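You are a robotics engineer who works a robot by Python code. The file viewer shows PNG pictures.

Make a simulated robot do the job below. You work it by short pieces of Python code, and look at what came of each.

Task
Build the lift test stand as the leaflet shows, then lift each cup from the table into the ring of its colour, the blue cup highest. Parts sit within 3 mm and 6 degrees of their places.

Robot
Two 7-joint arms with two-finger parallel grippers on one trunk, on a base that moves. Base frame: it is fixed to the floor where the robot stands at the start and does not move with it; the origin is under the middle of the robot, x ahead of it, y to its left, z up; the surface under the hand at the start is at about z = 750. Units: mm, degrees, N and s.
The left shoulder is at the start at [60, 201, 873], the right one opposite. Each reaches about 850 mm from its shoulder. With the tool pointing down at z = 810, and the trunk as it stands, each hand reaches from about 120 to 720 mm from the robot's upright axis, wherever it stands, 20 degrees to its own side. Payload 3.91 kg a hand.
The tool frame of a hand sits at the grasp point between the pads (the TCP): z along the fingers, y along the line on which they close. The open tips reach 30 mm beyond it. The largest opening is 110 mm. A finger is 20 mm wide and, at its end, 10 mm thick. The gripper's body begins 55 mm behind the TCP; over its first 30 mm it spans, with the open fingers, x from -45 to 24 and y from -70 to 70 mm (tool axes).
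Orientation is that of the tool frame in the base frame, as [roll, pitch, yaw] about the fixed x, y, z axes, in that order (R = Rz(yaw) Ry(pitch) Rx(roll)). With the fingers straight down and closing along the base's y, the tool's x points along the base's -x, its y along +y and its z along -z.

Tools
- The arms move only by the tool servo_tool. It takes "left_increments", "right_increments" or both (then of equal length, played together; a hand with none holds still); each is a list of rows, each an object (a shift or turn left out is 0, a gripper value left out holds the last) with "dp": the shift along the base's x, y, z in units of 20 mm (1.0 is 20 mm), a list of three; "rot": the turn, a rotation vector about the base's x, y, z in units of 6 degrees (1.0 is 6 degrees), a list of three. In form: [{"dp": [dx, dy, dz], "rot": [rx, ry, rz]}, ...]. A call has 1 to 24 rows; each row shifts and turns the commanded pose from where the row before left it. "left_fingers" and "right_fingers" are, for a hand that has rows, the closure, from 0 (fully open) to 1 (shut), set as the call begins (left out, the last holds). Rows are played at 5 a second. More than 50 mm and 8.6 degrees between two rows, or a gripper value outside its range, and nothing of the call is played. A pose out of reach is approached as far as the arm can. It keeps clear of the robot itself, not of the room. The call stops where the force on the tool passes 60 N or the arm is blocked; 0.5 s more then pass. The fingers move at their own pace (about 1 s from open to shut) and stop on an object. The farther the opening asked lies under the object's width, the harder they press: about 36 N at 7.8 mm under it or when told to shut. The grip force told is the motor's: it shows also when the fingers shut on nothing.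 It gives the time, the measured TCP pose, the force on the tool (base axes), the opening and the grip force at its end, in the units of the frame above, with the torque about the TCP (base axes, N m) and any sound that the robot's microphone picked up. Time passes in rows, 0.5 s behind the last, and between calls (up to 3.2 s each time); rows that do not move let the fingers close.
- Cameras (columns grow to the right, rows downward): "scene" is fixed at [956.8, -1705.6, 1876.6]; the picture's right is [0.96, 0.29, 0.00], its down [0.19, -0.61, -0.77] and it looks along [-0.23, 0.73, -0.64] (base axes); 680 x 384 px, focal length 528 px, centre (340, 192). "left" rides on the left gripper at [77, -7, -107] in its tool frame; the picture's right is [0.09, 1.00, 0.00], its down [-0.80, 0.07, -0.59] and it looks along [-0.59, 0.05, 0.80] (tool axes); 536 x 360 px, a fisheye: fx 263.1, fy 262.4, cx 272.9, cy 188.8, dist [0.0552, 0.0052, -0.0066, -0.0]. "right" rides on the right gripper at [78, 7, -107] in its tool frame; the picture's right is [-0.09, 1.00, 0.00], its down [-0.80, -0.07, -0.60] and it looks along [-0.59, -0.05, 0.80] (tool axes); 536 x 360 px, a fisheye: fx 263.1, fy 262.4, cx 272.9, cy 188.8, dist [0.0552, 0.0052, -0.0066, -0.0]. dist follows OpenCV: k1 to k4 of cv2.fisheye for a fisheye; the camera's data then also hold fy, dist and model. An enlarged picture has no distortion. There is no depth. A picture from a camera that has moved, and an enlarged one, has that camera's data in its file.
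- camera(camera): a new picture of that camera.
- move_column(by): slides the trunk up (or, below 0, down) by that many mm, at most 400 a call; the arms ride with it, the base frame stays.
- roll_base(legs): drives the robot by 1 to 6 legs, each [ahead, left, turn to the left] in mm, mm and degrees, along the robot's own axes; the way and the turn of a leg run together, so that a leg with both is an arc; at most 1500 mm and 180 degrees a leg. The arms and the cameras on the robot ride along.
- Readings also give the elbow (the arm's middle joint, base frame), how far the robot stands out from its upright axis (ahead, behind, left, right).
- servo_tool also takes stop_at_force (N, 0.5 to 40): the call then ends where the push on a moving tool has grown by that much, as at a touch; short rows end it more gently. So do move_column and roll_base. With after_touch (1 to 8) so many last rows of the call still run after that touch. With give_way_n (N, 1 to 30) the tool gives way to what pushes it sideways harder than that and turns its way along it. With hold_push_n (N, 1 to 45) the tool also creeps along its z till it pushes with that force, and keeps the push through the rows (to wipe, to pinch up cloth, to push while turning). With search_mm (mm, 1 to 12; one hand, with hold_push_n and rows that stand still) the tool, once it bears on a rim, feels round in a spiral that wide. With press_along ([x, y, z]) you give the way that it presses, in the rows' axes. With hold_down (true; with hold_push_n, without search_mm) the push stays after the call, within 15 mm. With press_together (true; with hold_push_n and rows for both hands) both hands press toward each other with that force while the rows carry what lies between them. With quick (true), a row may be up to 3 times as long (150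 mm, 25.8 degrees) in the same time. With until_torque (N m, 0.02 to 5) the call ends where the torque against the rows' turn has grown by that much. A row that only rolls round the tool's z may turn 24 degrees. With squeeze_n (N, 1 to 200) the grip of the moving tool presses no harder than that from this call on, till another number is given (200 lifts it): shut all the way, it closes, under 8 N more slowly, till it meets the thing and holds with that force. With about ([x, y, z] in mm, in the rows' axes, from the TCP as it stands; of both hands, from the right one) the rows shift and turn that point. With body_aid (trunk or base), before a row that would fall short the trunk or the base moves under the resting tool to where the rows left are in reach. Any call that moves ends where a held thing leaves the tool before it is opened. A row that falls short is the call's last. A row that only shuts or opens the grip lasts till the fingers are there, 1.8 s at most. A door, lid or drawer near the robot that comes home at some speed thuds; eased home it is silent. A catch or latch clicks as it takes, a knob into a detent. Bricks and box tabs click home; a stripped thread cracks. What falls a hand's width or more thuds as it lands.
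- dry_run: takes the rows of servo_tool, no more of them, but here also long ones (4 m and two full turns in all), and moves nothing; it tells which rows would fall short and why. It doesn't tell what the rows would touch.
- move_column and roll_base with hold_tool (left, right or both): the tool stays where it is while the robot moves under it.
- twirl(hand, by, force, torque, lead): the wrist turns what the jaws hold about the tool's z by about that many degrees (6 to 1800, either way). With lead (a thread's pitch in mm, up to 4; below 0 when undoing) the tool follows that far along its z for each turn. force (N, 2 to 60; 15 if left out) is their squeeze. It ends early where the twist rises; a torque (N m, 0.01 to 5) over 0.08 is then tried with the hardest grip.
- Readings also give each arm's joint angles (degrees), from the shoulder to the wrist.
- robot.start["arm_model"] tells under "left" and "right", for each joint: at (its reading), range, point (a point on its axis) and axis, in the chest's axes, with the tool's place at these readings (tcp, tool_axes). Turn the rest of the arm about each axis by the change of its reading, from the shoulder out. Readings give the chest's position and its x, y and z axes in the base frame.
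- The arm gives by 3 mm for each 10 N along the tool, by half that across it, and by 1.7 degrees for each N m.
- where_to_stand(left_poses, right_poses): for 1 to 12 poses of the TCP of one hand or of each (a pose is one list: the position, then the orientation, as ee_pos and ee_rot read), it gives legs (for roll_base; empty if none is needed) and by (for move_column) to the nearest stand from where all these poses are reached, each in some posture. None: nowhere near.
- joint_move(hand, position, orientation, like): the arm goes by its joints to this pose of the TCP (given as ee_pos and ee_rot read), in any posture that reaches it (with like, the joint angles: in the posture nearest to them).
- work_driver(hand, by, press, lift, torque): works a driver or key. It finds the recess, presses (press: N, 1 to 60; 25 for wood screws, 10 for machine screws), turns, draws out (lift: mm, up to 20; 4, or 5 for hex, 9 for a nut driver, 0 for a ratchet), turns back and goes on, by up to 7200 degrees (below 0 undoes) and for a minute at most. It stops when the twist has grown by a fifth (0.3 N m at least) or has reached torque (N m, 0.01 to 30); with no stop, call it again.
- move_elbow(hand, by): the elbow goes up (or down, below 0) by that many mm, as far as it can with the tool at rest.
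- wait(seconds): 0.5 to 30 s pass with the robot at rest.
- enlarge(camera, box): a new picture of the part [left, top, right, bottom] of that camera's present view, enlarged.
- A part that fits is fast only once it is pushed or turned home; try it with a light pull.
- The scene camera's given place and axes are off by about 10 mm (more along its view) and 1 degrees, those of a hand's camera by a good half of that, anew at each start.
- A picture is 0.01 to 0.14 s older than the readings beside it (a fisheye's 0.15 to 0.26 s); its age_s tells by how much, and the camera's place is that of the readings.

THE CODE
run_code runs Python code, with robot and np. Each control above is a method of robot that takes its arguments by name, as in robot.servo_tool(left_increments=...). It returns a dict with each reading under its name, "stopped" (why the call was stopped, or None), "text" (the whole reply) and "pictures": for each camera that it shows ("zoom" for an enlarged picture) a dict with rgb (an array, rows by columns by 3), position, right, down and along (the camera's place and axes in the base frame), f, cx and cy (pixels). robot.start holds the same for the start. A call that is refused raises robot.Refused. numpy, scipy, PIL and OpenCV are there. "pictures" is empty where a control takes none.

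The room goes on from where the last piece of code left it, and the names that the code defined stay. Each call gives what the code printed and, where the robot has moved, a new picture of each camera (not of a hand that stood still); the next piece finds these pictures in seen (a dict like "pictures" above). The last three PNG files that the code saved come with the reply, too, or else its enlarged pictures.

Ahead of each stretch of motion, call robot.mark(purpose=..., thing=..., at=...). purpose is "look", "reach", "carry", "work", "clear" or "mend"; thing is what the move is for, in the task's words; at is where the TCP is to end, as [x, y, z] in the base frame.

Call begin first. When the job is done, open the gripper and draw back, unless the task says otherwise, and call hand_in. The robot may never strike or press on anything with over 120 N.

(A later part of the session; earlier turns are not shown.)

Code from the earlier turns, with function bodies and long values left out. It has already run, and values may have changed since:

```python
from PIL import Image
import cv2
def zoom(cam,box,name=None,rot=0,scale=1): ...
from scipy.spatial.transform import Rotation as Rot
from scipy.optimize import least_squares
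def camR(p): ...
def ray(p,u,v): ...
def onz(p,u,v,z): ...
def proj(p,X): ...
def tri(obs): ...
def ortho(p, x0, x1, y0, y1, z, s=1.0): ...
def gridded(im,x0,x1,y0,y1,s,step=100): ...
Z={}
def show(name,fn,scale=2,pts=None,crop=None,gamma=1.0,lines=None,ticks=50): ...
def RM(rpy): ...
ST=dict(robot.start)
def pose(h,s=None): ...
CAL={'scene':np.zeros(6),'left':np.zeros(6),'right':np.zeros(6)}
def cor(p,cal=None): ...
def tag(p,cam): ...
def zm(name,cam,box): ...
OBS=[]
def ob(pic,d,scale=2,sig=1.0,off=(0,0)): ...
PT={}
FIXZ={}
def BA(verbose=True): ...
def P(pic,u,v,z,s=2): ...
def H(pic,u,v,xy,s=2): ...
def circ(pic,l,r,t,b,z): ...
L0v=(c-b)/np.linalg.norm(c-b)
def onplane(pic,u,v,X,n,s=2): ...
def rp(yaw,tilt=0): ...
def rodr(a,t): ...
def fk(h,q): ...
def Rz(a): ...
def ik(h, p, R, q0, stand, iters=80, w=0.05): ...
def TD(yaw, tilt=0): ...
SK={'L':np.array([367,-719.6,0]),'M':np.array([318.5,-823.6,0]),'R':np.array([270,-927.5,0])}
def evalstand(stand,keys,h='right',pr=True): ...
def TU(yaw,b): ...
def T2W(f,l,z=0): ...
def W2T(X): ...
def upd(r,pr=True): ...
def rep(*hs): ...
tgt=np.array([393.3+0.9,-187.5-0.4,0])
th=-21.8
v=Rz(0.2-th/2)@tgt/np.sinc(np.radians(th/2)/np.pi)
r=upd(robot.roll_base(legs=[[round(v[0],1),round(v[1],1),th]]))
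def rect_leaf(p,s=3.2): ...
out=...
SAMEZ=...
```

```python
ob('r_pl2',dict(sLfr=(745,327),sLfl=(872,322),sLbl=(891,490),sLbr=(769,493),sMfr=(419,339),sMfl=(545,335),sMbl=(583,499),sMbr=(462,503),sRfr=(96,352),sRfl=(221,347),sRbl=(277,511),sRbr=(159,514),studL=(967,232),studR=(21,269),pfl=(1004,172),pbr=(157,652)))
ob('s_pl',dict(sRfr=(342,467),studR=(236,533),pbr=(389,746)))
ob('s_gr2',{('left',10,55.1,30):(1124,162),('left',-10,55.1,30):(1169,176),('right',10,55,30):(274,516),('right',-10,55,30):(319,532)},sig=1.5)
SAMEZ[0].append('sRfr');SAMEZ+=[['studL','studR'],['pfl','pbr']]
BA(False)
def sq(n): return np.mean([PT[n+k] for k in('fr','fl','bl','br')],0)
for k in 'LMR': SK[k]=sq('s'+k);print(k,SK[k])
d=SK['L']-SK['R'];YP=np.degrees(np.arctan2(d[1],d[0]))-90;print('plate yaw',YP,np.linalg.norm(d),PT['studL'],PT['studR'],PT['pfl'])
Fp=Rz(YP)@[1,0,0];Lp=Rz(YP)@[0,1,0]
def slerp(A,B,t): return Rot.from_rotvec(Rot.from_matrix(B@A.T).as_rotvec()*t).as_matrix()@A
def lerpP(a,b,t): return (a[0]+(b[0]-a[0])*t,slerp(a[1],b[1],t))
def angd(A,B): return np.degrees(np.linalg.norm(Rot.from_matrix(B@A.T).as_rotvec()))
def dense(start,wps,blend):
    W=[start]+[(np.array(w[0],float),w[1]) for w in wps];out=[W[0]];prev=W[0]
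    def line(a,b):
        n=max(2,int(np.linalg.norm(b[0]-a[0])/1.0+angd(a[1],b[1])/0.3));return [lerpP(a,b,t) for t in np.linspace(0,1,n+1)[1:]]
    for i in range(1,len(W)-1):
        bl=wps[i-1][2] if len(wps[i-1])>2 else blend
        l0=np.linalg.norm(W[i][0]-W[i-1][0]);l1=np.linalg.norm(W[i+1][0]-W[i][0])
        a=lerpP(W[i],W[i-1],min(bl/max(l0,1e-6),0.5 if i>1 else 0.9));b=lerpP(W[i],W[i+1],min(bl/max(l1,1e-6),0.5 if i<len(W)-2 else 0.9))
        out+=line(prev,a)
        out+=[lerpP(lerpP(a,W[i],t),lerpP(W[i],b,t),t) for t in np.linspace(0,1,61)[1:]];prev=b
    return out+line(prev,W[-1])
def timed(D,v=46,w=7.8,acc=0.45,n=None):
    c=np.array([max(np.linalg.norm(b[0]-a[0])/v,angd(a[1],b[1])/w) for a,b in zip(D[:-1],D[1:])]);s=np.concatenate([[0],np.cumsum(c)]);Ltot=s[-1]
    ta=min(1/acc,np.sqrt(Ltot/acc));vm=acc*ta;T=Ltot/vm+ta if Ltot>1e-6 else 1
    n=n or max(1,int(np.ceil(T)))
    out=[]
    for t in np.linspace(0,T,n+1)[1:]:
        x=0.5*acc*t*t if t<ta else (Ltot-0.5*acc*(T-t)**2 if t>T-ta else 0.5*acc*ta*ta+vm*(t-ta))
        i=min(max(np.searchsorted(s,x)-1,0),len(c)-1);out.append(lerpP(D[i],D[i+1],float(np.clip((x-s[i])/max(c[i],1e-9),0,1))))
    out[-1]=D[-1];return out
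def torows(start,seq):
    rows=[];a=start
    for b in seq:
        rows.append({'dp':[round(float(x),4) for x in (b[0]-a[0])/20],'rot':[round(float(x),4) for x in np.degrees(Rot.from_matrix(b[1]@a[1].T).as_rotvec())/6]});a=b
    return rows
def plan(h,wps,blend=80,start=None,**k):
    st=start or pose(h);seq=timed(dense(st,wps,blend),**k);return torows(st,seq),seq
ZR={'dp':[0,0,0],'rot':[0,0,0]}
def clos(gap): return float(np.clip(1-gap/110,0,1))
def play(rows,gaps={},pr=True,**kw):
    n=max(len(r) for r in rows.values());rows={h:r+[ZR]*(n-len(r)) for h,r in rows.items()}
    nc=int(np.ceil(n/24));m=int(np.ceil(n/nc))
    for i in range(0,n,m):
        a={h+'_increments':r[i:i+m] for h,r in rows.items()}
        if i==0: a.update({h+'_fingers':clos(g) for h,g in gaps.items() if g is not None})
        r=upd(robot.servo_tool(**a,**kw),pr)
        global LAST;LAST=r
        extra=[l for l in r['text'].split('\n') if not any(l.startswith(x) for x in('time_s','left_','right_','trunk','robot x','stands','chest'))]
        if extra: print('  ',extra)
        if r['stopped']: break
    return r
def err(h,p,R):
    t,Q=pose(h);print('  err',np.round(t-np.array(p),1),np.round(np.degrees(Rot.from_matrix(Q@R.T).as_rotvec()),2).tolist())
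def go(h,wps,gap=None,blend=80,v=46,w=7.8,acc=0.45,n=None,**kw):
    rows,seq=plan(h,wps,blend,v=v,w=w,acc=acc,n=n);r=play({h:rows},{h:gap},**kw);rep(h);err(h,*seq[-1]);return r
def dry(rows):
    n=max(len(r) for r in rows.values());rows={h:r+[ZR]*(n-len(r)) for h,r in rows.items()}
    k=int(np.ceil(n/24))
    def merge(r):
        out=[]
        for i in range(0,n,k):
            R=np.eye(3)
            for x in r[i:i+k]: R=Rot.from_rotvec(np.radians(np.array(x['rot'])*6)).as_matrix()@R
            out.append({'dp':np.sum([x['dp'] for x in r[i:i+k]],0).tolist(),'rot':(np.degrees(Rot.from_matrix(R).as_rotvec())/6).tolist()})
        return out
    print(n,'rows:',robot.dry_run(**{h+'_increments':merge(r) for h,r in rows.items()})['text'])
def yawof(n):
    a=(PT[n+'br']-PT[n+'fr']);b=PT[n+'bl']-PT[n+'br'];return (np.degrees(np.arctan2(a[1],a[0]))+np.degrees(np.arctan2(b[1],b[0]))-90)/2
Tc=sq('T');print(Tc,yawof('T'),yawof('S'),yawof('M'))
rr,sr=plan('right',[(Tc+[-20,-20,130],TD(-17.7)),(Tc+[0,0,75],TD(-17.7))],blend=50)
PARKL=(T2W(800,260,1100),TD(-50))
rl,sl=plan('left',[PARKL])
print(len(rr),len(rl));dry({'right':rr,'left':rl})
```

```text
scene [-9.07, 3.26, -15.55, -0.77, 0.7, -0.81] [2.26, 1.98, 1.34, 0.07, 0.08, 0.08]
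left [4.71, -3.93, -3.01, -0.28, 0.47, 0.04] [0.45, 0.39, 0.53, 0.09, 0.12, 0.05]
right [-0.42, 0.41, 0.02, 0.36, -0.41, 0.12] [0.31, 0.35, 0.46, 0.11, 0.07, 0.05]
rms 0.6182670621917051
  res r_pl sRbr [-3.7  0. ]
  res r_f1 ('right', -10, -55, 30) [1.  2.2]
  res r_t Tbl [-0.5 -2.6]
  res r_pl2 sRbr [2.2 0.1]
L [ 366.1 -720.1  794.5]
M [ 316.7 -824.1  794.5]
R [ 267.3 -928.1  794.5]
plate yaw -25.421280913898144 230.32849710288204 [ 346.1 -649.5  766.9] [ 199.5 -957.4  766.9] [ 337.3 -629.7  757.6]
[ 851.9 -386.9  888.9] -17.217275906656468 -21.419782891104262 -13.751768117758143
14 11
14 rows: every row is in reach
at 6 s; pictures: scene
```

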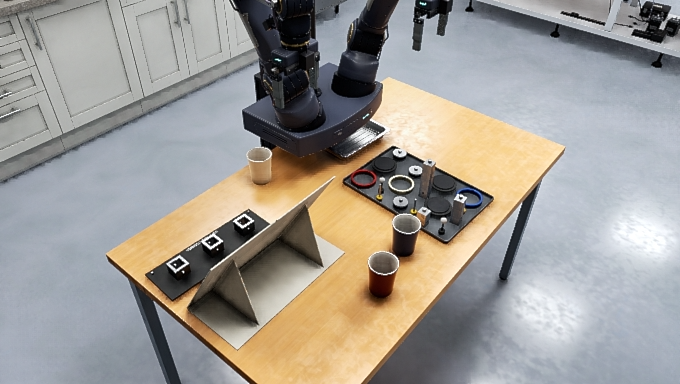

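```python
robot.mark(purpose='reach',thing='tall post',at=[851,-386,892])
r=play({'right':rr,'left':rl},{'right':58});rep('right','left');err('right',*sr[-1]);err('left',*sl[-1])
```

```text
t 10.0 stopped None
   ["left joints allow a turn about the tool's z of: [150.0, -190.0]", "right joints allow a turn about the tool's z of: [190.0, -230.0]"]
right pos [850.7, -389.6, 964.2] rot [179.9, -0.1, 162.0] F [-0.2, 0.4, 0.1] M [0.02, 0.03, 0.04] gap 57.8 grip 0.0 q [-13.4, 48.4, 16.3, 88.7, -35.9, 59.0, 44.7]
left pos [843.9, -62.4, 1098.7] rot [-179.7, -0.2, 130.0] F [0.3, -0.6, -0.2] M [0.0, -0.01, -0.02] gap 110.2 grip 0.1 q [-16.7, 1.4, -17.3, 111.1, -21.0, 68.9, -21.1]
base [408.3, -188.3, -21.6] chest [409.4, -190.0, 1100.2]
  err [-1.2 -2.7  0.3] [0.13, 0.06, -0.3]
  err [ 5.  -0.9 -1.3] [-0.04, 0.36, 0.0]
at 10 s; pictures: scene, right, left
```

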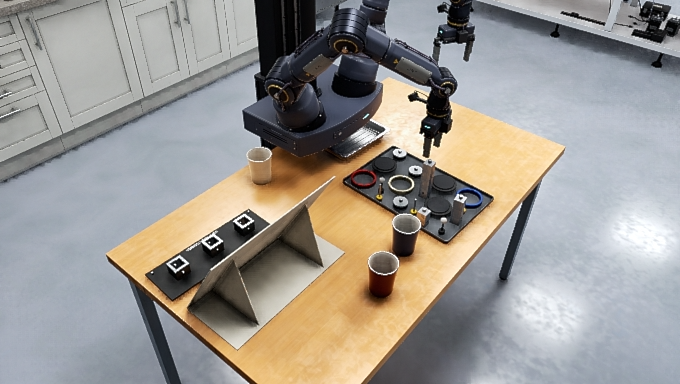

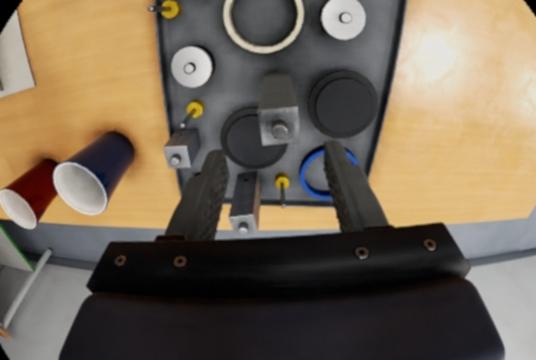

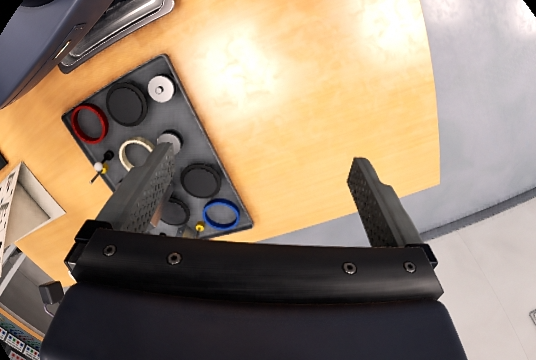

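```python
r=robot.camera(camera='right');print(r.keys(),r['text']);print(r['pictures']['right']['position'],seen['right']['position'],LAST['pictures'].keys(),[LAST['pictures'][k]['position'] for k in LAST['pictures']])
upd(r)
zm('r_h1','right',[225,55,335,165]);show('r_h1','a.png',2,gamma=0.8)
zm('r_h2','right',[140,0,380,240]);show('r_h2','b.png',2,gamma=0.8)
zm('l_h2','left',[55,50,260,240]);show('l_h2','c.png',2,gamma=0.8)
```

```text
dict_keys(['stopped', 'text', 'taken', 'pictures']) taken
[ 780.  -359.2 1072.2] [ 780.  -359.2 1072.2] dict_keys([]) []
t None stopped None
at 10 s; pictures: a.png, b.png, c.png
```

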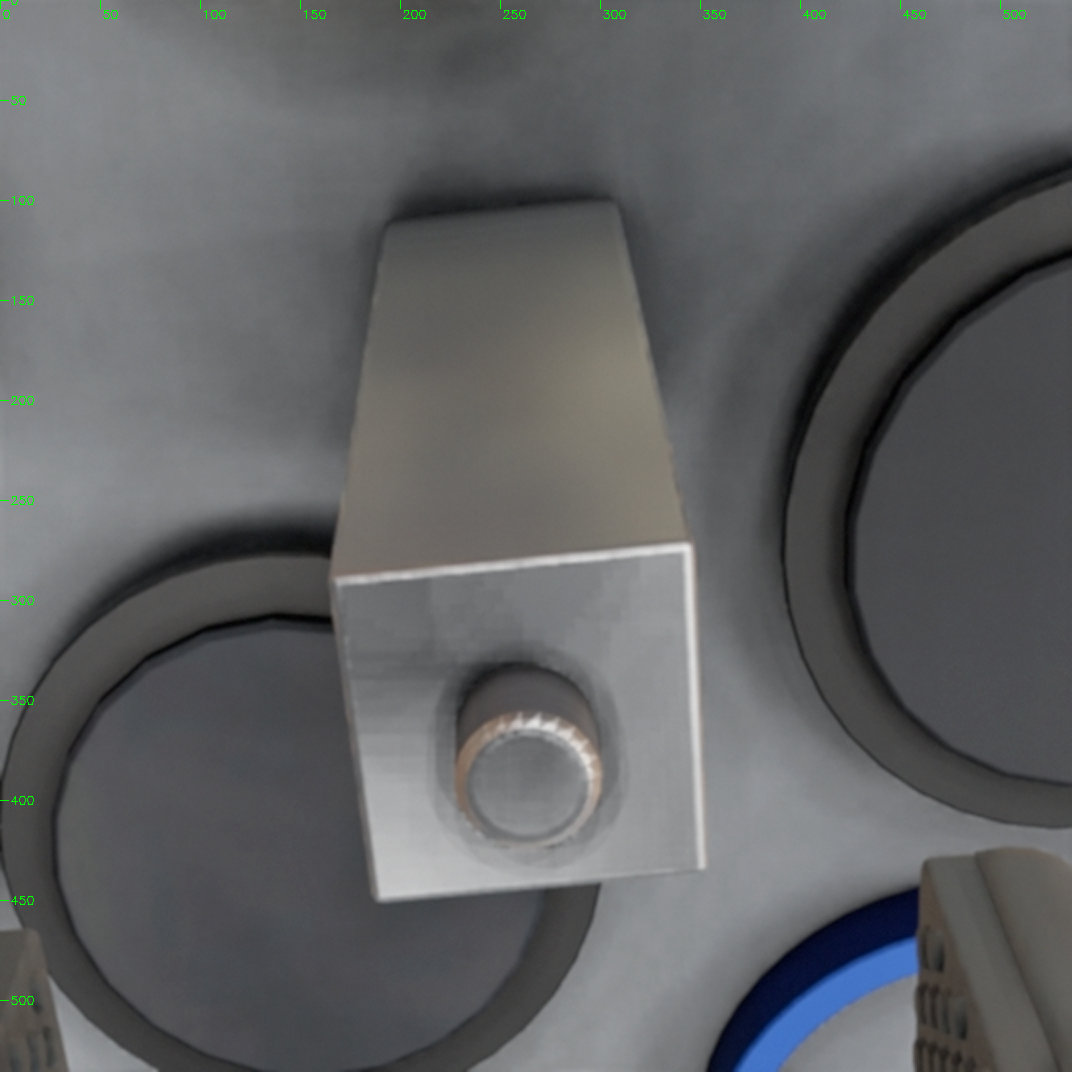

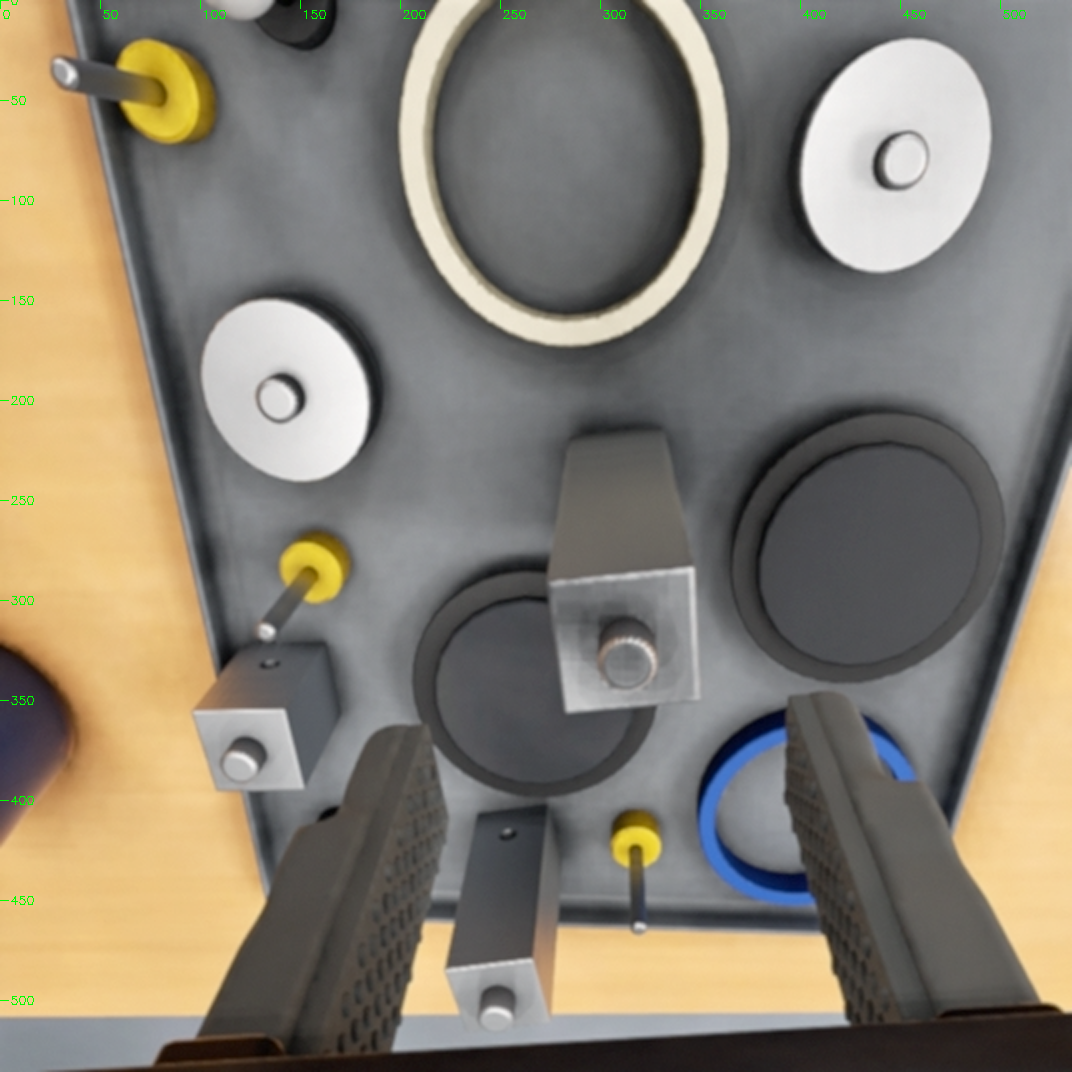

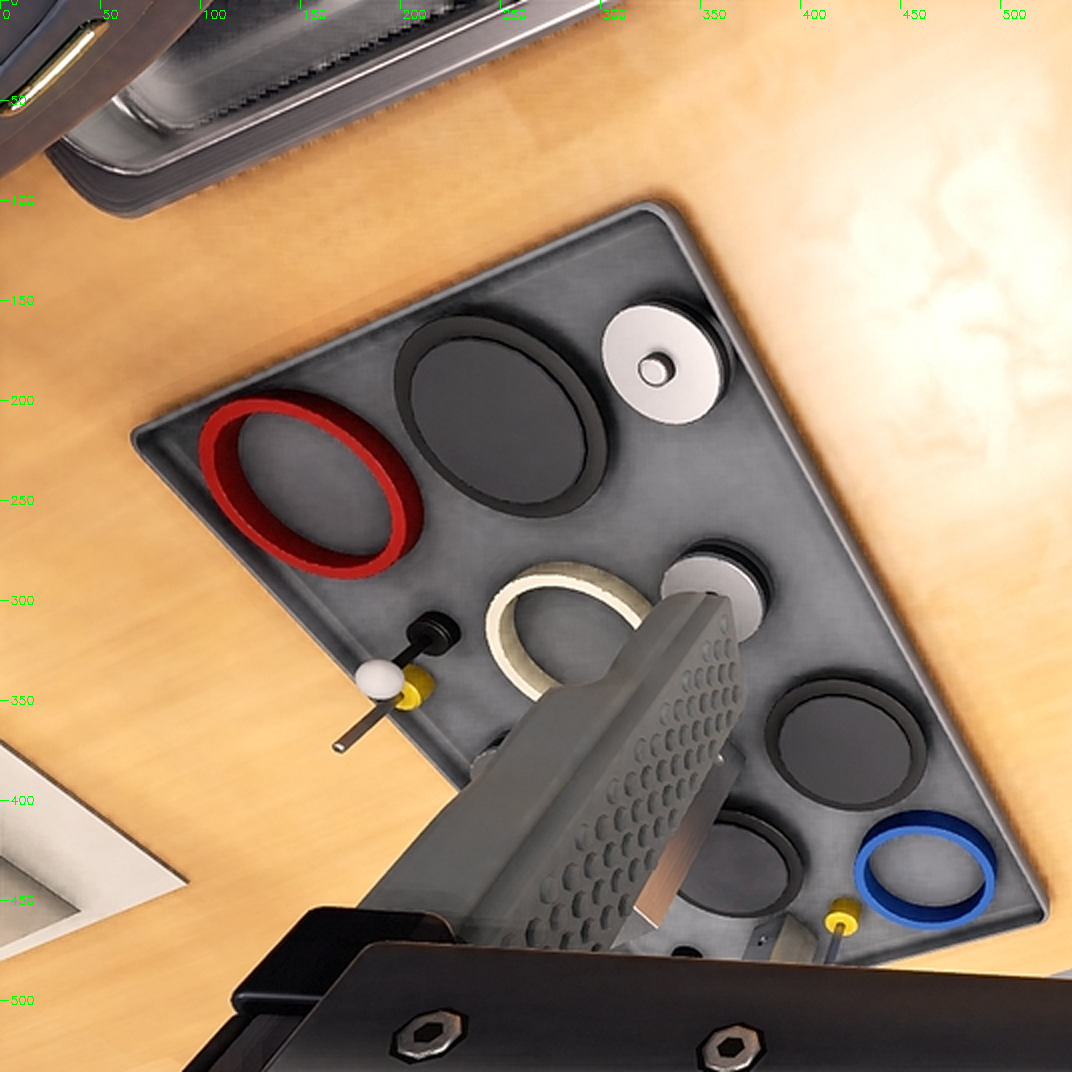

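```python
def orth(R): U,_,Vt=np.linalg.svd(R);return U@Vt
MOUNT={}
for h,ks in(('right',['r_pl','r_t']),('left',['l_tr','l_t'])):
    ms=[]
    for k in ks:
        t,R=Z[k]['tools'][h];ms.append((R.T@(Z[k]['position']-t),R.T@orth(camR(Z[k]))))
    print(h,[np.round(m[0],2).tolist() for m in ms],angd(ms[0][1],ms[1][1]))
    MOUNT[h]=(np.mean([m[0] for m in ms],0),slerp(ms[0][1],ms[1][1],0.5))
def toolfrom(p):
    m=MOUNT[p['cam']];R=orth(camR(p))@m[1].T;return np.array(p['position'])-R@m[0],R
for k in('r_h1','l_h2'):
    t,R=toolfrom(Z[k]);h=Z[k]['cam'];print(k,t,pose(h)[0],angd(R,pose(h)[1]))
ob('r_h1',dict(Tfr=(332,578),Tfl=(692,541),Tbl=(706,869),Tbr=(376,902),Tpeg=(529,785)),sig=1.5)
ob('r_h2',dict(pin1=(63,73),cellB=(904,159),cellC=(277,400),pin2=(266,632),pin3=(640,927),Sfr=(193,710),Sfl=(286,709),Sbl=(304,789),Sbr=(217,789),Speg=(240,765),Mfr=(447,968),Mpeg=(496,1016)))
ob('l_h2',dict(cellA=(653,371),ball1=(379,680),pin1=(338,747)))
from scipy.sparse import lil_matrix
VIEW={}
def vkey(p): return (p['cam'],tuple(np.round(p['position'],1)))
def cor(p,cal=None,view=None):
    c=np.array((cal or CAL)[p['cam']],float)
    R=orth(camR(p));q=dict(p);o=np.array(p['position'])+R@c[:3]
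    R=R@Rot.from_rotvec(np.radians(c[3:6])).as_matrix()
    if view is not None and vkey(p) in view:
        d=view[vkey(p)];t=toolfrom(p)[0];dR=Rot.from_rotvec(np.radians(d[3:])).as_matrix();o=t+d[:3]+dR@(o-t);R=dR@R
    q['position']=o;q['right'],q['down'],q['along']=R.T
    return q
SV=np.array([.3,.3,.3,.08,.08,.08])
def BA(verbose=True,only=None):
    names=sorted({o[1] for o in OBS if isinstance(o[1],str)})
    for n in names:
        if n not in PT: PT[n]=tri([(cor(Z[o[0]]),o[2],o[3]) for o in OBS if o[1]==n])[0]
    pics=sorted({o[0] for o in OBS});vk=sorted({vkey(Z[k]) for k in pics if Z[k]['cam']!='scene'})
    nv=18+3*len(names)
    x0=np.concatenate([CAL[c] for c in('scene','left','right')]+[PT[n] for n in names]+[VIEW.get(k,np.zeros(6)) for k in vk])
    idx={n:i for i,n in enumerate(names)}
    G={k:[i for i,o in enumerate(OBS) if o[0]==k] for k in pics}
    UV=np.array([o[2:4] for o in OBS]);SG=np.array([o[4] for o in OBS])
    TP={i:(lambda tR:tR[0]+tR[1]@np.array(o[1][1:]))(toolfrom(Z[o[0]]) if Z[o[0]]['cam']==o[1][0] else Z[o[0]]['tools'][o[1][0]]) for i,o in enumerate(OBS) if not isinstance(o[1],str)}
    def res(x,full=False):
        cal={c:x[6*i:6*i+6] for i,c in enumerate(('scene','left','right'))}
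        Pp=x[18:nv].reshape(-1,3);view={k:x[nv+6*i:nv+6*i+6] for i,k in enumerate(vk)}
        rr=np.zeros((len(OBS),2))
        for k in pics:
            a=[i for i in G[k] if i not in TP];b=[i for i in G[k] if i in TP]
            if a: rr[a]=proj(cor(Z[k],cal,view),Pp[[idx[OBS[i][1]] for i in a]])
            if b: rr[b]=proj(cor(Z[k],cal),[TP[i] for i in b])
        rr=(rr-UV)/SG[:,None]
        if full: return rr
        r=[rr.ravel(),cal['scene']/[10,10,20,1,1,1],cal['left']/[4,4,6,.6,.6,.6],cal['right']/[4,4,6,.6,.6,.6],(x[nv:].reshape(-1,6)/SV).ravel()]
        for g in SAMEZ:
            z=np.array([Pp[idx[n],2] for n in g if n in idx]); r.append((z-z.mean())/0.2)
        for n,(z,s) in FIXZ.items(): r.append([(Pp[idx[n],2]-z)/s])
        return np.concatenate(r)
    s=least_squares(res,x0,x_scale='jac',loss='soft_l1',f_scale=2,max_nfev=15)
    for i,c in enumerate(('scene','left','right')): CAL[c]=s.x[6*i:6*i+6]
    for i,n in enumerate(names): PT[n]=s.x[18+3*i:21+3*i]
    for i,k in enumerate(vk): VIEW[k]=s.x[nv+6*i:nv+6*i+6]
    C=np.sqrt(np.diag(np.linalg.inv(s.jac.T@s.jac)))
    for i,c in enumerate(('scene','left','right')): print(c,np.round(CAL[c],2).tolist(),np.round(C[6*i:6*i+6],2).tolist())
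    rr=res(s.x,True); print('rms',np.sqrt((rr**2).mean()))
    if verbose:
        for k in vk: print(k[0],np.array(k[1]),np.round(VIEW[k],2).tolist())
        for i,n in enumerate(names):
            if only is None or n in only: print(n,PT[n],C[18+3*i:21+3*i])
    for o,r in zip(OBS,rr):
        if np.abs(r).max()>2: print('  res',o[0],o[1],r)
OBS[:]=[o for o in OBS if (o[0],o[1]) not in(('r_pl','sRbr'),('r_t','Tbl'))]
BA()
```

```text
right [[78.79, 7.09, -106.45], [76.38, 5.85, -108.48]] 0.19754446943786533
left [[77.2, -7.1, -107.0], [77.65, -6.97, -105.35]] 0.1334336322514594
r_h1 [ 851.5 -389.1  964.5] [ 850.7 -389.6  964.2] 0.12329965508934372
l_h2 [ 843.3  -61.6 1100.1] [ 843.9  -62.4 1098.7] 0.03117580683055889
scene [-7.72, 5.25, -14.0, -0.7, 0.64, -0.79] [2.34, 2.07, 1.5, 0.07, 0.08, 0.07]
left [4.1, -2.48, -3.1, 0.01, 0.69, 0.11] [0.38, 0.41, 0.53, 0.1, 0.08, 0.08]
right [0.17, -1.02, -0.14, 0.28, -0.37, -0.07] [0.32, 0.36, 0.42, 0.11, 0.08, 0.08]
rms 0.431567022017584
left [ 365.9  -57.7 1188.6] [-0.01, -0.0, -0.04, 0.02, 0.0, -0.0]
left [ 725.8 -376.6 1417.9] [0.02, -0.09, 0.03, -0.02, 0.0, -0.0]
left [ 788.8   -6.7 1206.6] [0.0, -0.02, -0.0, -0.0, -0.0, 0.01]
right [ 227.4 -407.1 1133.5] [-0.06, -0.08, 0.08, -0.05, 0.01, -0.05]
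right [ 468.9 -651.9 1365.8] [-0.07, 0.03, -0.07, 0.06, 0.01, 0.02]
right [ 780.  -359.2 1072.2] [-0.08, 0.15, 0.08, -0.01, -0.02, 0.02]
Mbl [ 983.2 -465.7  846.7] [0.7 0.8 0.8]
Mbr [ 976.3 -495.   846.8] [0.7 0.8 0.8]
Mfr [ 947.8 -487.6  846.6] [0.6 0.7 0.7]
Mpeg [ 964.9 -476.5  857.3] [0.7 0.7 0.8]
Sbl [ 888.1 -515.   807. ] [0.6 0.7 0.7]
Sbr [ 877.3 -542.1  807. ] [0.6 0.7 0.7]
Sfl [ 861.1 -503.9  806.9] [0.6 0.6 0.7]
Sfr [ 850.1 -531.2  807. ] [0.6 0.7 0.7]
Speg [ 868.7 -522.7  817.2] [0.6 0.6 0.8]
Tbl [ 869.3 -375.4  887.4] [0.5 0.4 0.6]
Tbr [ 860.8 -403.4  887.5] [0.5 0.4 0.6]
Tfl [ 841.5 -366.7  887.5] [0.4 0.4 0.7]
Tfr [ 832.9 -394.8  887.4] [0.4 0.4 0.6]
Tpeg [ 851.3 -385.1  897.9] [0.5 0.4 0.7]
ball1 [ 712.6 -416.1  805.4] [0.5 0.6 0.7]
ball2 [ 931.4 -542.7  805.4] [0.7 0.8 0.7]
cellA [ 729.  -209.5  783.8] [0.6 0.6 0.7]
cellB [ 802.1 -289.6  783.8] [0.5 0.6 0.7]
cellC [ 786.5 -463.3  783.8] [0.6 0.6 0.7]
pbr [  296.  -1018.    757.9] [1.1 1.  1.1]
pfl [ 336.9 -629.6  757.9] [0.8 0.7 1.1]
pin1 [ 716.3 -456.   817.9] [0.5 0.5 0.6]
pin2 [ 835.  -489.1  817.8] [0.5 0.6 0.7]
pin3 [ 978.9 -431.2  817.9] [0.9 0.7 0.7]
sLbl [ 395.7 -709.3  795. ] [0.8 0.8 0.9]
sLbr [ 376.4 -749.6  795. ] [0.8 0.8 0.9]
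sLfl [ 355.3 -690.1  794.9] [0.8 0.7 0.9]
sLfr [ 336.5 -730.6  795. ] [0.8 0.7 0.9]
sMbl [ 346.3 -813.3  795. ] [0.8 0.8 0.9]
sMbr [ 327.2 -853.6  795. ] [0.9 0.9 0.9]
sMfl [ 306.4 -794.4  794.9] [0.8 0.8 0.9]
sMfr [ 287.5 -834.6  795. ] [0.9 0.8 0.9]
sRbl [ 297.3 -917.9  795. ] [0.9 0.9 0.9]
sRbr [ 278.2 -957.8  795. ] [1.  1.  0.9]
sRfl [ 257.1 -898.8  795. ] [0.9 0.9 0.9]
sRfr [ 238.  -938.7  795. ] [1.  0.9 0.9]
studL [ 345.7 -649.3  767.2] [0.8 0.7 1. ]
studR [ 200.3 -957.4  767.2] [1.1 1.  1. ]
tc [556.5 366.2 749. ] [1.2 2.6 2.4]
at 10 s; pictures: none, as the robot has not moved
```

```python
for h,k in(('right','r_pl'),('left','l_tr')):
    t,R=Z[k]['tools'][h];MOUNT[h]=(R.T@(Z[k]['position']-t),R.T@orth(camR(Z[k])))
Z['s_gr2']['tools']={'left':toolfrom(Z['l_t']),'right':toolfrom(Z['r_t'])}
BA(False)
CUR={}
def now(h):
    p=tag(robot.camera(camera=h)['pictures'][h],h);CUR[h]=toolfrom(p);Z[h]=p;return CUR[h]
def go(h,wps,gap=None,blend=80,v=46,w=7.8,acc=0.45,n=None,start=None,tail=0,**kw):
    rows,seq=plan(h,wps,blend,start=start or now(h),v=v,w=w,acc=acc,n=n);r=play({h:rows+[ZR]*tail},{h:gap},**kw);rep(h);err(h,*seq[-1]);return r
def grip(h,gap,n=1,**kw):
    r=play({h:[ZR]*n},{h:gap},**kw);rep(h);return r
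Tc=sq('T');print(Tc,yawof('T'),now('right')[0])
go('right',[(Tc+[0,0,40],TD(yawof('T'))),(Tc+[0,0,2],TD(yawof('T')))],blend=20,v=25)
print(now('right')[0])
grip('right',0)
```

```text
scene [-7.61, 4.84, -14.17, -0.72, 0.65, -0.79] [2.37, 2.14, 1.55, 0.07, 0.08, 0.07]
left [4.26, -3.64, -2.88, -0.17, 0.62, 0.06] [0.39, 0.41, 0.54, 0.1, 0.09, 0.09]
right [-0.5, 0.28, 0.01, 0.3, -0.38, -0.07] [0.32, 0.36, 0.42, 0.11, 0.09, 0.08]
rms 0.48895462095390285
[ 851.5 -386.   888.1] -17.105228894237403 [ 852.2 -390.1  965.4]
t 11.5 stopped None
   ["right joints allow a turn about the tool's z of: [190.0, -230.0]"]
right pos [851.0, -382.9, 888.9] rot [-179.9, 0.2, 163.3] F [-0.4, 0.4, 0.1] M [-0.04, -0.01, -0.03] gap 57.8 grip 0.1 q [-13.7, 56.3, 12.3, 90.5, -40.0, 49.0, 47.2]
base [408.2, -188.3, -21.6] chest [409.5, -190.0, 1100.2]
  err [-0.5  3.1 -1.2] [-0.15, -0.16, 0.41]
[ 850.4 -384.   888.3]
t 12.6 stopped None
   ["right joints allow a turn about the tool's z of: [190.0, -230.0]"]
right pos [850.2, -382.7, 889.2] rot [-179.9, 0.0, 163.2] F [-1.2, 0.2, 0.4] M [0.01, 0.05, 0.02] gap 29.7 grip 35.6 q [-13.7, 56.4, 12.4, 90.3, -39.8, 49.3, 47.1]
base [408.2, -188.3, -21.6] chest [409.5, -189.9, 1100.2]
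at 13 s; pictures: scene, right
```

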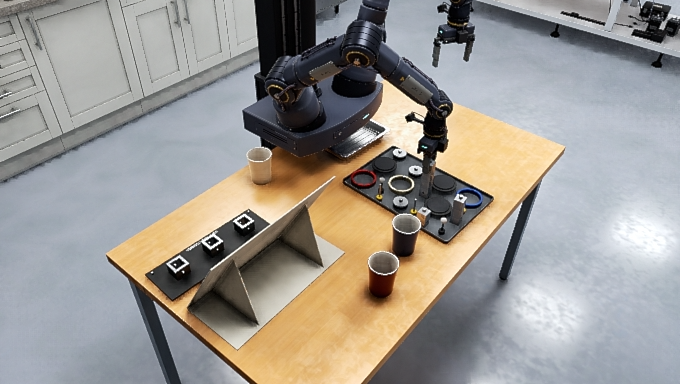

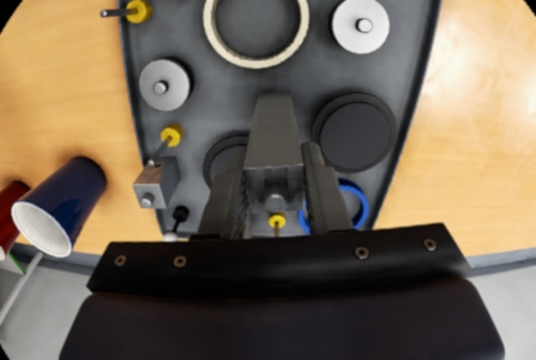

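```python
old=Z['right'];now('right');new=Z['right']
print(old['position'],new['position'],seen['right']['position'],angd(orth(camR(old)),orth(camR(new))),CUR['right'][0])
g=lambda p,b:cv2.cvtColor(p['rgb'][b[1]:b[3],b[0]:b[2]],cv2.COLOR_RGB2GRAY).astype(np.float32)
for b in([95,0,200,110],[300,0,410,110],[10,150,110,250]):
    w=np.eye(2,3,dtype=np.float32);cc,w=cv2.findTransformECC(g(old,b),g(new,b),w,cv2.MOTION_TRANSLATION);print(np.round(w[:,2],2).tolist(),round(cc,3))
print('pred',np.round(proj(cor(new),[PT['cellC'],PT['cellB']])-proj(cor(old),[PT['cellC'],PT['cellB']]),2).tolist())
zm('r_g1','right',[215,85,335,215]);show('r_g1','a.png',2,gamma=0.7)
zm('r_g2','right',[90,0,400,240]);show('r_g2','b.png',2,gamma=0.8)
```

```text
[ 777.  -354.3  994.7] [ 777.5 -355.1  997. ] [ 777.5 -355.1  997. ] 0.2922952124902549 [ 850.4 -384.9  890.3]
[-0.09000000357627869, 0.07000000029802322] 0.999
[0.029999999329447746, 0.07000000029802322] 0.999
[-0.23000000417232513, 0.1599999964237213] 0.999
pred [[2.38, -0.88], [0.69, 0.22]]
at 13 s; pictures: a.png, b.png
```

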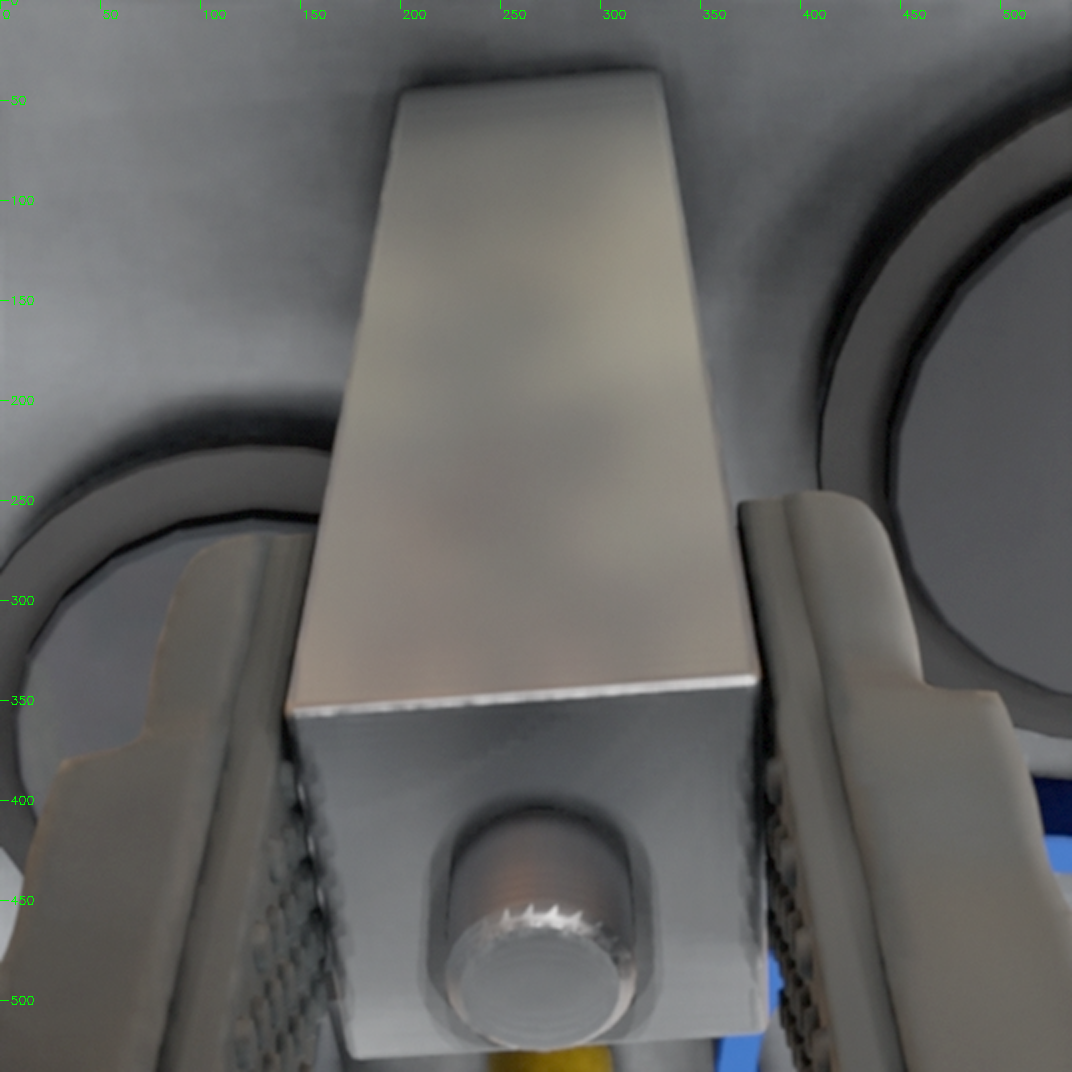

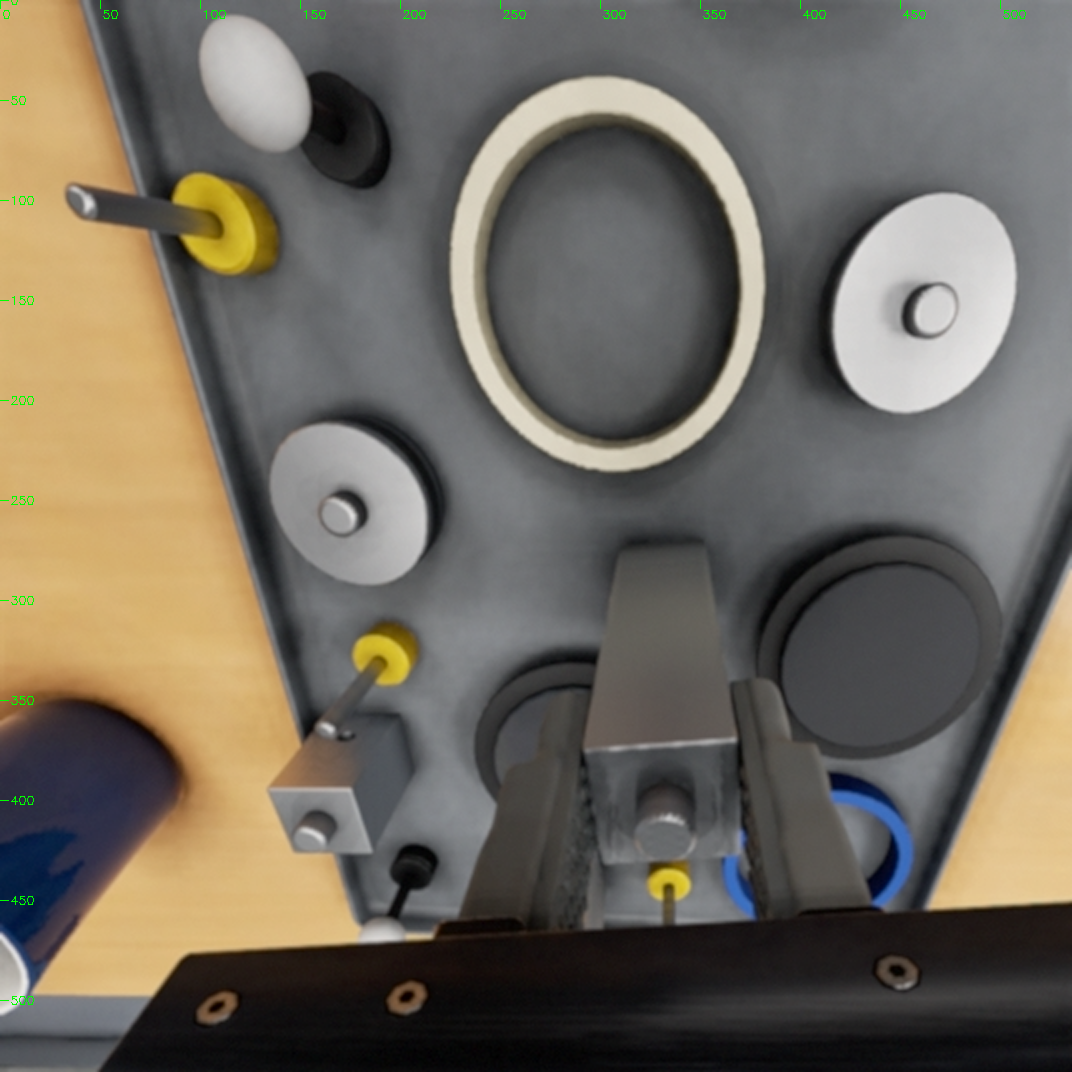

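```python
MOUNT['right']=(np.array([77.5,6.8,-107.]),MOUNT['right'][1]);MOUNT['left']=(np.array([77.5,-6.8,-106.7]),MOUNT['left'][1])
Z['s_gr2']['tools']={'left':toolfrom(Z['l_t']),'right':toolfrom(Z['r_t'])}
SV=np.array([.8,.8,.8,.12,.12,.12])
OBS[:]=[(o[0],o[1],o[2],o[3],2.5) if (o[0] in('s_gr','s_gr2') and not isinstance(o[1],str)) else o for o in OBS]
ob('r_g2',dict(pin1=(80,201),cellB=(935,308),cellC=(339,515),pin2=(326,730),Sfr=(270,788),Sfl=(358,787),Sbl=(371,852),Sbr=(294,852),Speg=(311,836)))
BA(only=['Tfr','Tfl','Tbl','Tbr','sMfr','sMfl','sMbl','sMbr','pin1','pfl'])
def incam(p):
    # camera in the tool frame
    q=cor(p);t,R=toolfrom(p);q['position']=R.T@(q['position']-t)
    for k in('right','down','along'): q[k]=R.T@q[k]
    return q
def fitpost(pic,top,bot,Lg,w=29.5,free_len=False):
    # post frame = tool-like: z down from top face centre; corners: f = camera side (+x), l = +y
    q=incam(Z[pic]);C={'fr':(1,-1),'fl':(1,1),'bl':(-1,1),'br':(-1,-1)}
    def model(x):
        R=Rot.from_rotvec(np.radians(x[3:6])).as_matrix()
        return [x[:3]+R@[C[k][0]*w/2,C[k][1]*w/2,0] for k in top]+[x[:3]+R@[C[k][0]*w/2,C[k][1]*w/2,Lg+x[6]] for k in bot]
    uv=np.array(list(top.values())+list(bot.values()))/2
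    f=lambda x:np.concatenate([(proj(q,model(x))-uv).ravel(),[x[6]/(5 if free_len else .3)]])
    s=least_squares(f,np.zeros(7));x=s.x;R=Rot.from_rotvec(np.radians(x[3:6])).as_matrix()
    print('top',np.round(x[:3],2).tolist(),'rot',np.round(x[3:6],2).tolist(),'len',round(Lg+x[6],1),'bottom',np.round(x[:3]+R@[0,0,Lg+x[6]],2).tolist(),'res',np.round(s.fun,1).tolist())
    return x[:3]+R@[0,0,Lg+x[6]],R
for w in(29,29.5,30):
    bT,RT=fitpost('r_g1',dict(fr=(286,714),fl=(760,679),bl=(768,1030),br=(352,1059)),dict(fr=(398,93),fl=(660,70)),135,w,True)
def truepose(p):
    t,R=toolfrom(p);d=VIEW[vkey(p)];return t+d[:3],Rot.from_rotvec(np.radians(d[3:])).as_matrix()@R
for k in('r_h1','r_g1'):
    t,R=truepose(Z[k]);print(k,t,np.round(Rot.from_matrix(R).as_euler('xyz',degrees=True),2).tolist())
```

```text
scene [-7.52, 5.33, -13.48, -0.7, 0.62, -0.73] [3.14, 2.67, 2.25, 0.09, 0.11, 0.09]
left [3.87, -2.93, -2.79, -0.02, 0.65, 0.1] [0.46, 0.48, 0.57, 0.14, 0.12, 0.11]
right [-0.3, -1.26, -0.3, 0.19, -0.39, -0.06] [0.4, 0.42, 0.46, 0.14, 0.12, 0.1]
rms 0.42505981265150566
left [ 365.9  -57.7 1188.6] [-0.07, -0.11, -0.17, 0.02, -0.0, -0.02]
left [ 725.8 -376.6 1417.9] [0.02, -0.32, 0.27, -0.01, 0.02, -0.01]
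left [ 788.8   -6.7 1206.6] [0.08, -0.25, 0.01, -0.02, -0.01, 0.03]
right [ 227.4 -407.1 1133.5] [-0.16, -0.29, 0.27, -0.04, 0.01, -0.06]
right [ 468.9 -651.9 1365.8] [-0.43, -0.01, -0.39, 0.07, 0.03, 0.02]
right [ 777.5 -355.1  997. ] [-0.24, 1.01, 0.29, 0.02, -0.0, -0.02]
right [ 780.  -359.2 1072.2] [-0.23, 0.07, -0.02, -0.05, -0.02, 0.03]
Tbl [ 869.2 -376.1  887. ] [0.7 0.6 0.8]
Tbr [ 860.6 -404.1  887.1] [0.6 0.6 0.8]
Tfl [ 841.3 -367.4  887.1] [0.6 0.6 0.8]
Tfr [ 832.6 -395.5  887.1] [0.6 0.6 0.8]
pfl [ 336.9 -630.2  758.4] [1.  0.9 1.3]
pin1 [ 716.1 -456.7  817.8] [0.6 0.6 0.8]
sMbl [ 346.2 -813.7  795.5] [1.1 1.  1.1]
sMbr [ 327.1 -853.9  795.5] [1.1 1.1 1.2]
sMfl [ 306.3 -794.8  795.5] [1.1 1.  1.2]
sMfr [ 287.4 -834.9  795.5] [1.1 1.1 1.2]
top [-2.03, 0.12, 1.1] rot [-0.13, 0.64, -0.07] len 125.8 bottom [-0.62, 0.4, 126.91] res [0.7, -0.6, -0.9, -0.5, -0.3, 1.4, 0.6, 0.0, -0.1, 0.2, -0.1, -0.5, -1.8]
top [-3.41, 0.01, 2.94] rot [-0.13, 0.68, -0.07] len 127.7 bottom [-1.9, 0.3, 130.62] res [0.7, -0.5, -0.8, -0.5, -0.3, 1.3, 0.6, -0.0, -0.2, 0.2, 0.0, -0.5, -1.5]
top [-4.79, -0.1, 4.78] rot [-0.14, 0.72, -0.07] len 129.5 bottom [-3.17, 0.21, 134.31] res [0.7, -0.5, -0.8, -0.5, -0.3, 1.3, 0.6, -0.0, -0.3, 0.2, 0.1, -0.5, -1.1]
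r_h1 [ 850.9 -389.4  964.8] [-179.97, -0.25, 162.04]
r_g1 [ 849.  -383.3  890. ] [-179.8, -0.22, 163.2]
at 13 s; pictures: none, as the robot has not moved
```

```python
print('floor',[H('s_t1',u,v,PT[n])[2].round(1) for u,v,n in((958,667,'Tfr'),(1054,708,'Tbr'),(1104,650,'Tbl'))],H('s_t2',874,547,PT['Mbr'])[2],H('s_t2',768,505,PT['Mfr'])[2],H('s_t2',522,521,PT['Sbl'])[2])
for k in 'LMR': SK[k]=sq('s'+k);print(k,SK[k])
d=SK['L']-SK['R'];YP=np.degrees(np.arctan2(d[1],d[0]))-90;print('plate yaw',YP,np.linalg.norm(d))
Fp=Rz(YP)@[1,0,0];Lp=Rz(YP)@[0,1,0]
EST={'right':truepose(Z['r_g1']),'left':truepose(Z['l_h2'])}
def fuse(h,tgt,r,g=0.25):
    m=pose(h);d=np.linalg.norm(m[0]-tgt[0]);a=angd(m[1],tgt[1])
    EST[h]=m if (r['stopped'] or d>5 or a>1.5) else lerpP(tgt,m,g)
def go(h,wps,gap=None,blend=80,v=46,w=7.8,acc=0.45,n=None,tail=0,test=False,g=0.25,**kw):
    rows,seq=plan(h,wps,blend,start=EST[h],v=v,w=w,acc=acc,n=n)
    if test: return dry({h:rows})
    r=play({h:rows+[ZR]*tail},{h:gap},**kw);rep(h);err(h,*seq[-1]);fuse(h,seq[-1],r,g);return r
R1=TD(YP-90);t0,R0_=EST['right']
hov=SK['M']+[0,0,14]-R1@[-2.6,0,137]
wps=[(t0+[0,0,125],R0_,70),(T2W(760,-290,1005),TD(-65),150),(hov+[0,0,55]+Lp*25,R1,50),(hov,R1)]
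go('right',wps,test=True)
```

```text
floor [np.float64(753.4), np.float64(753.4), np.float64(753.6)] 753.3265009346358 753.0984615606251 754.6222990928134
L [ 365.9 -720.4  795.5]
M [ 316.7 -824.3  795.5]
R [ 267.5 -928.5  795.5]
plate yaw -25.290509167527716 230.17187692302008
20 rows: every row is in reach
at 13 s; pictures: scene
```

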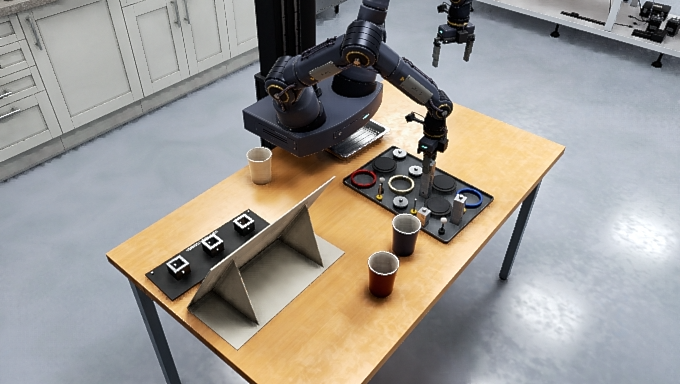

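```python
robot.mark(purpose='carry',thing='tall post',at=(SK['M']+[0,0,-37+136]).round().tolist())
go('right',wps)
```

```text
t 17.1 stopped None
   ["right joints allow a turn about the tool's z of: [200.0, -200.0]"]
right pos [322.2, -825.1, 946.4] rot [-179.9, 0.3, 64.6] F [-0.2, 0.4, -3.4] M [-0.01, 0.02, -0.03] gap 29.7 grip 36.5 q [51.5, 19.9, -31.4, 97.0, 9.1, 45.9, 9.2]
base [408.2, -188.3, -21.6] chest [408.1, -191.3, 1100.9]
  err [ 4.4 -3.1 -0.1] [-0.23, 0.22, -0.11]
at 17 s; pictures: scene, right
```

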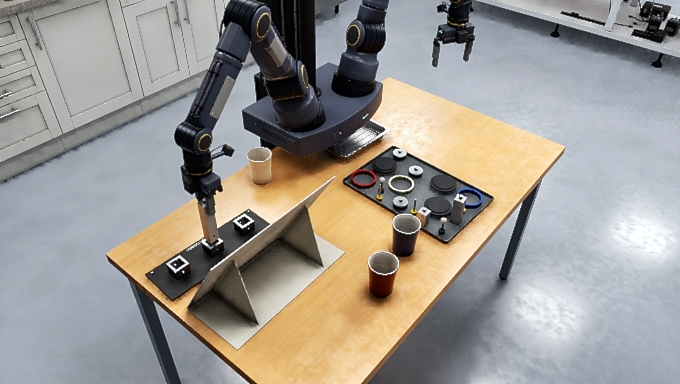

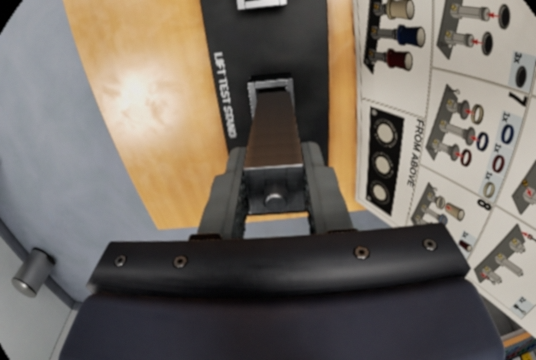

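```python
print(now('right')[0],hov)
zm('r_a1','right',[228,65,318,155]);show('r_a1','a.png',2,gamma=0.6)
zm('r_a2','right',[180,0,350,200]);show('r_a2','b.png',2,gamma=0.6)
zm('s_a1','scene',[160,200,274,264]);show('s_a1','c.png',2,gamma=0.7)
```

```text
[ 321.1 -823.8  947.5] [ 317.8 -822.   946.5]
at 17 s; pictures: a.png, b.png, c.png
```

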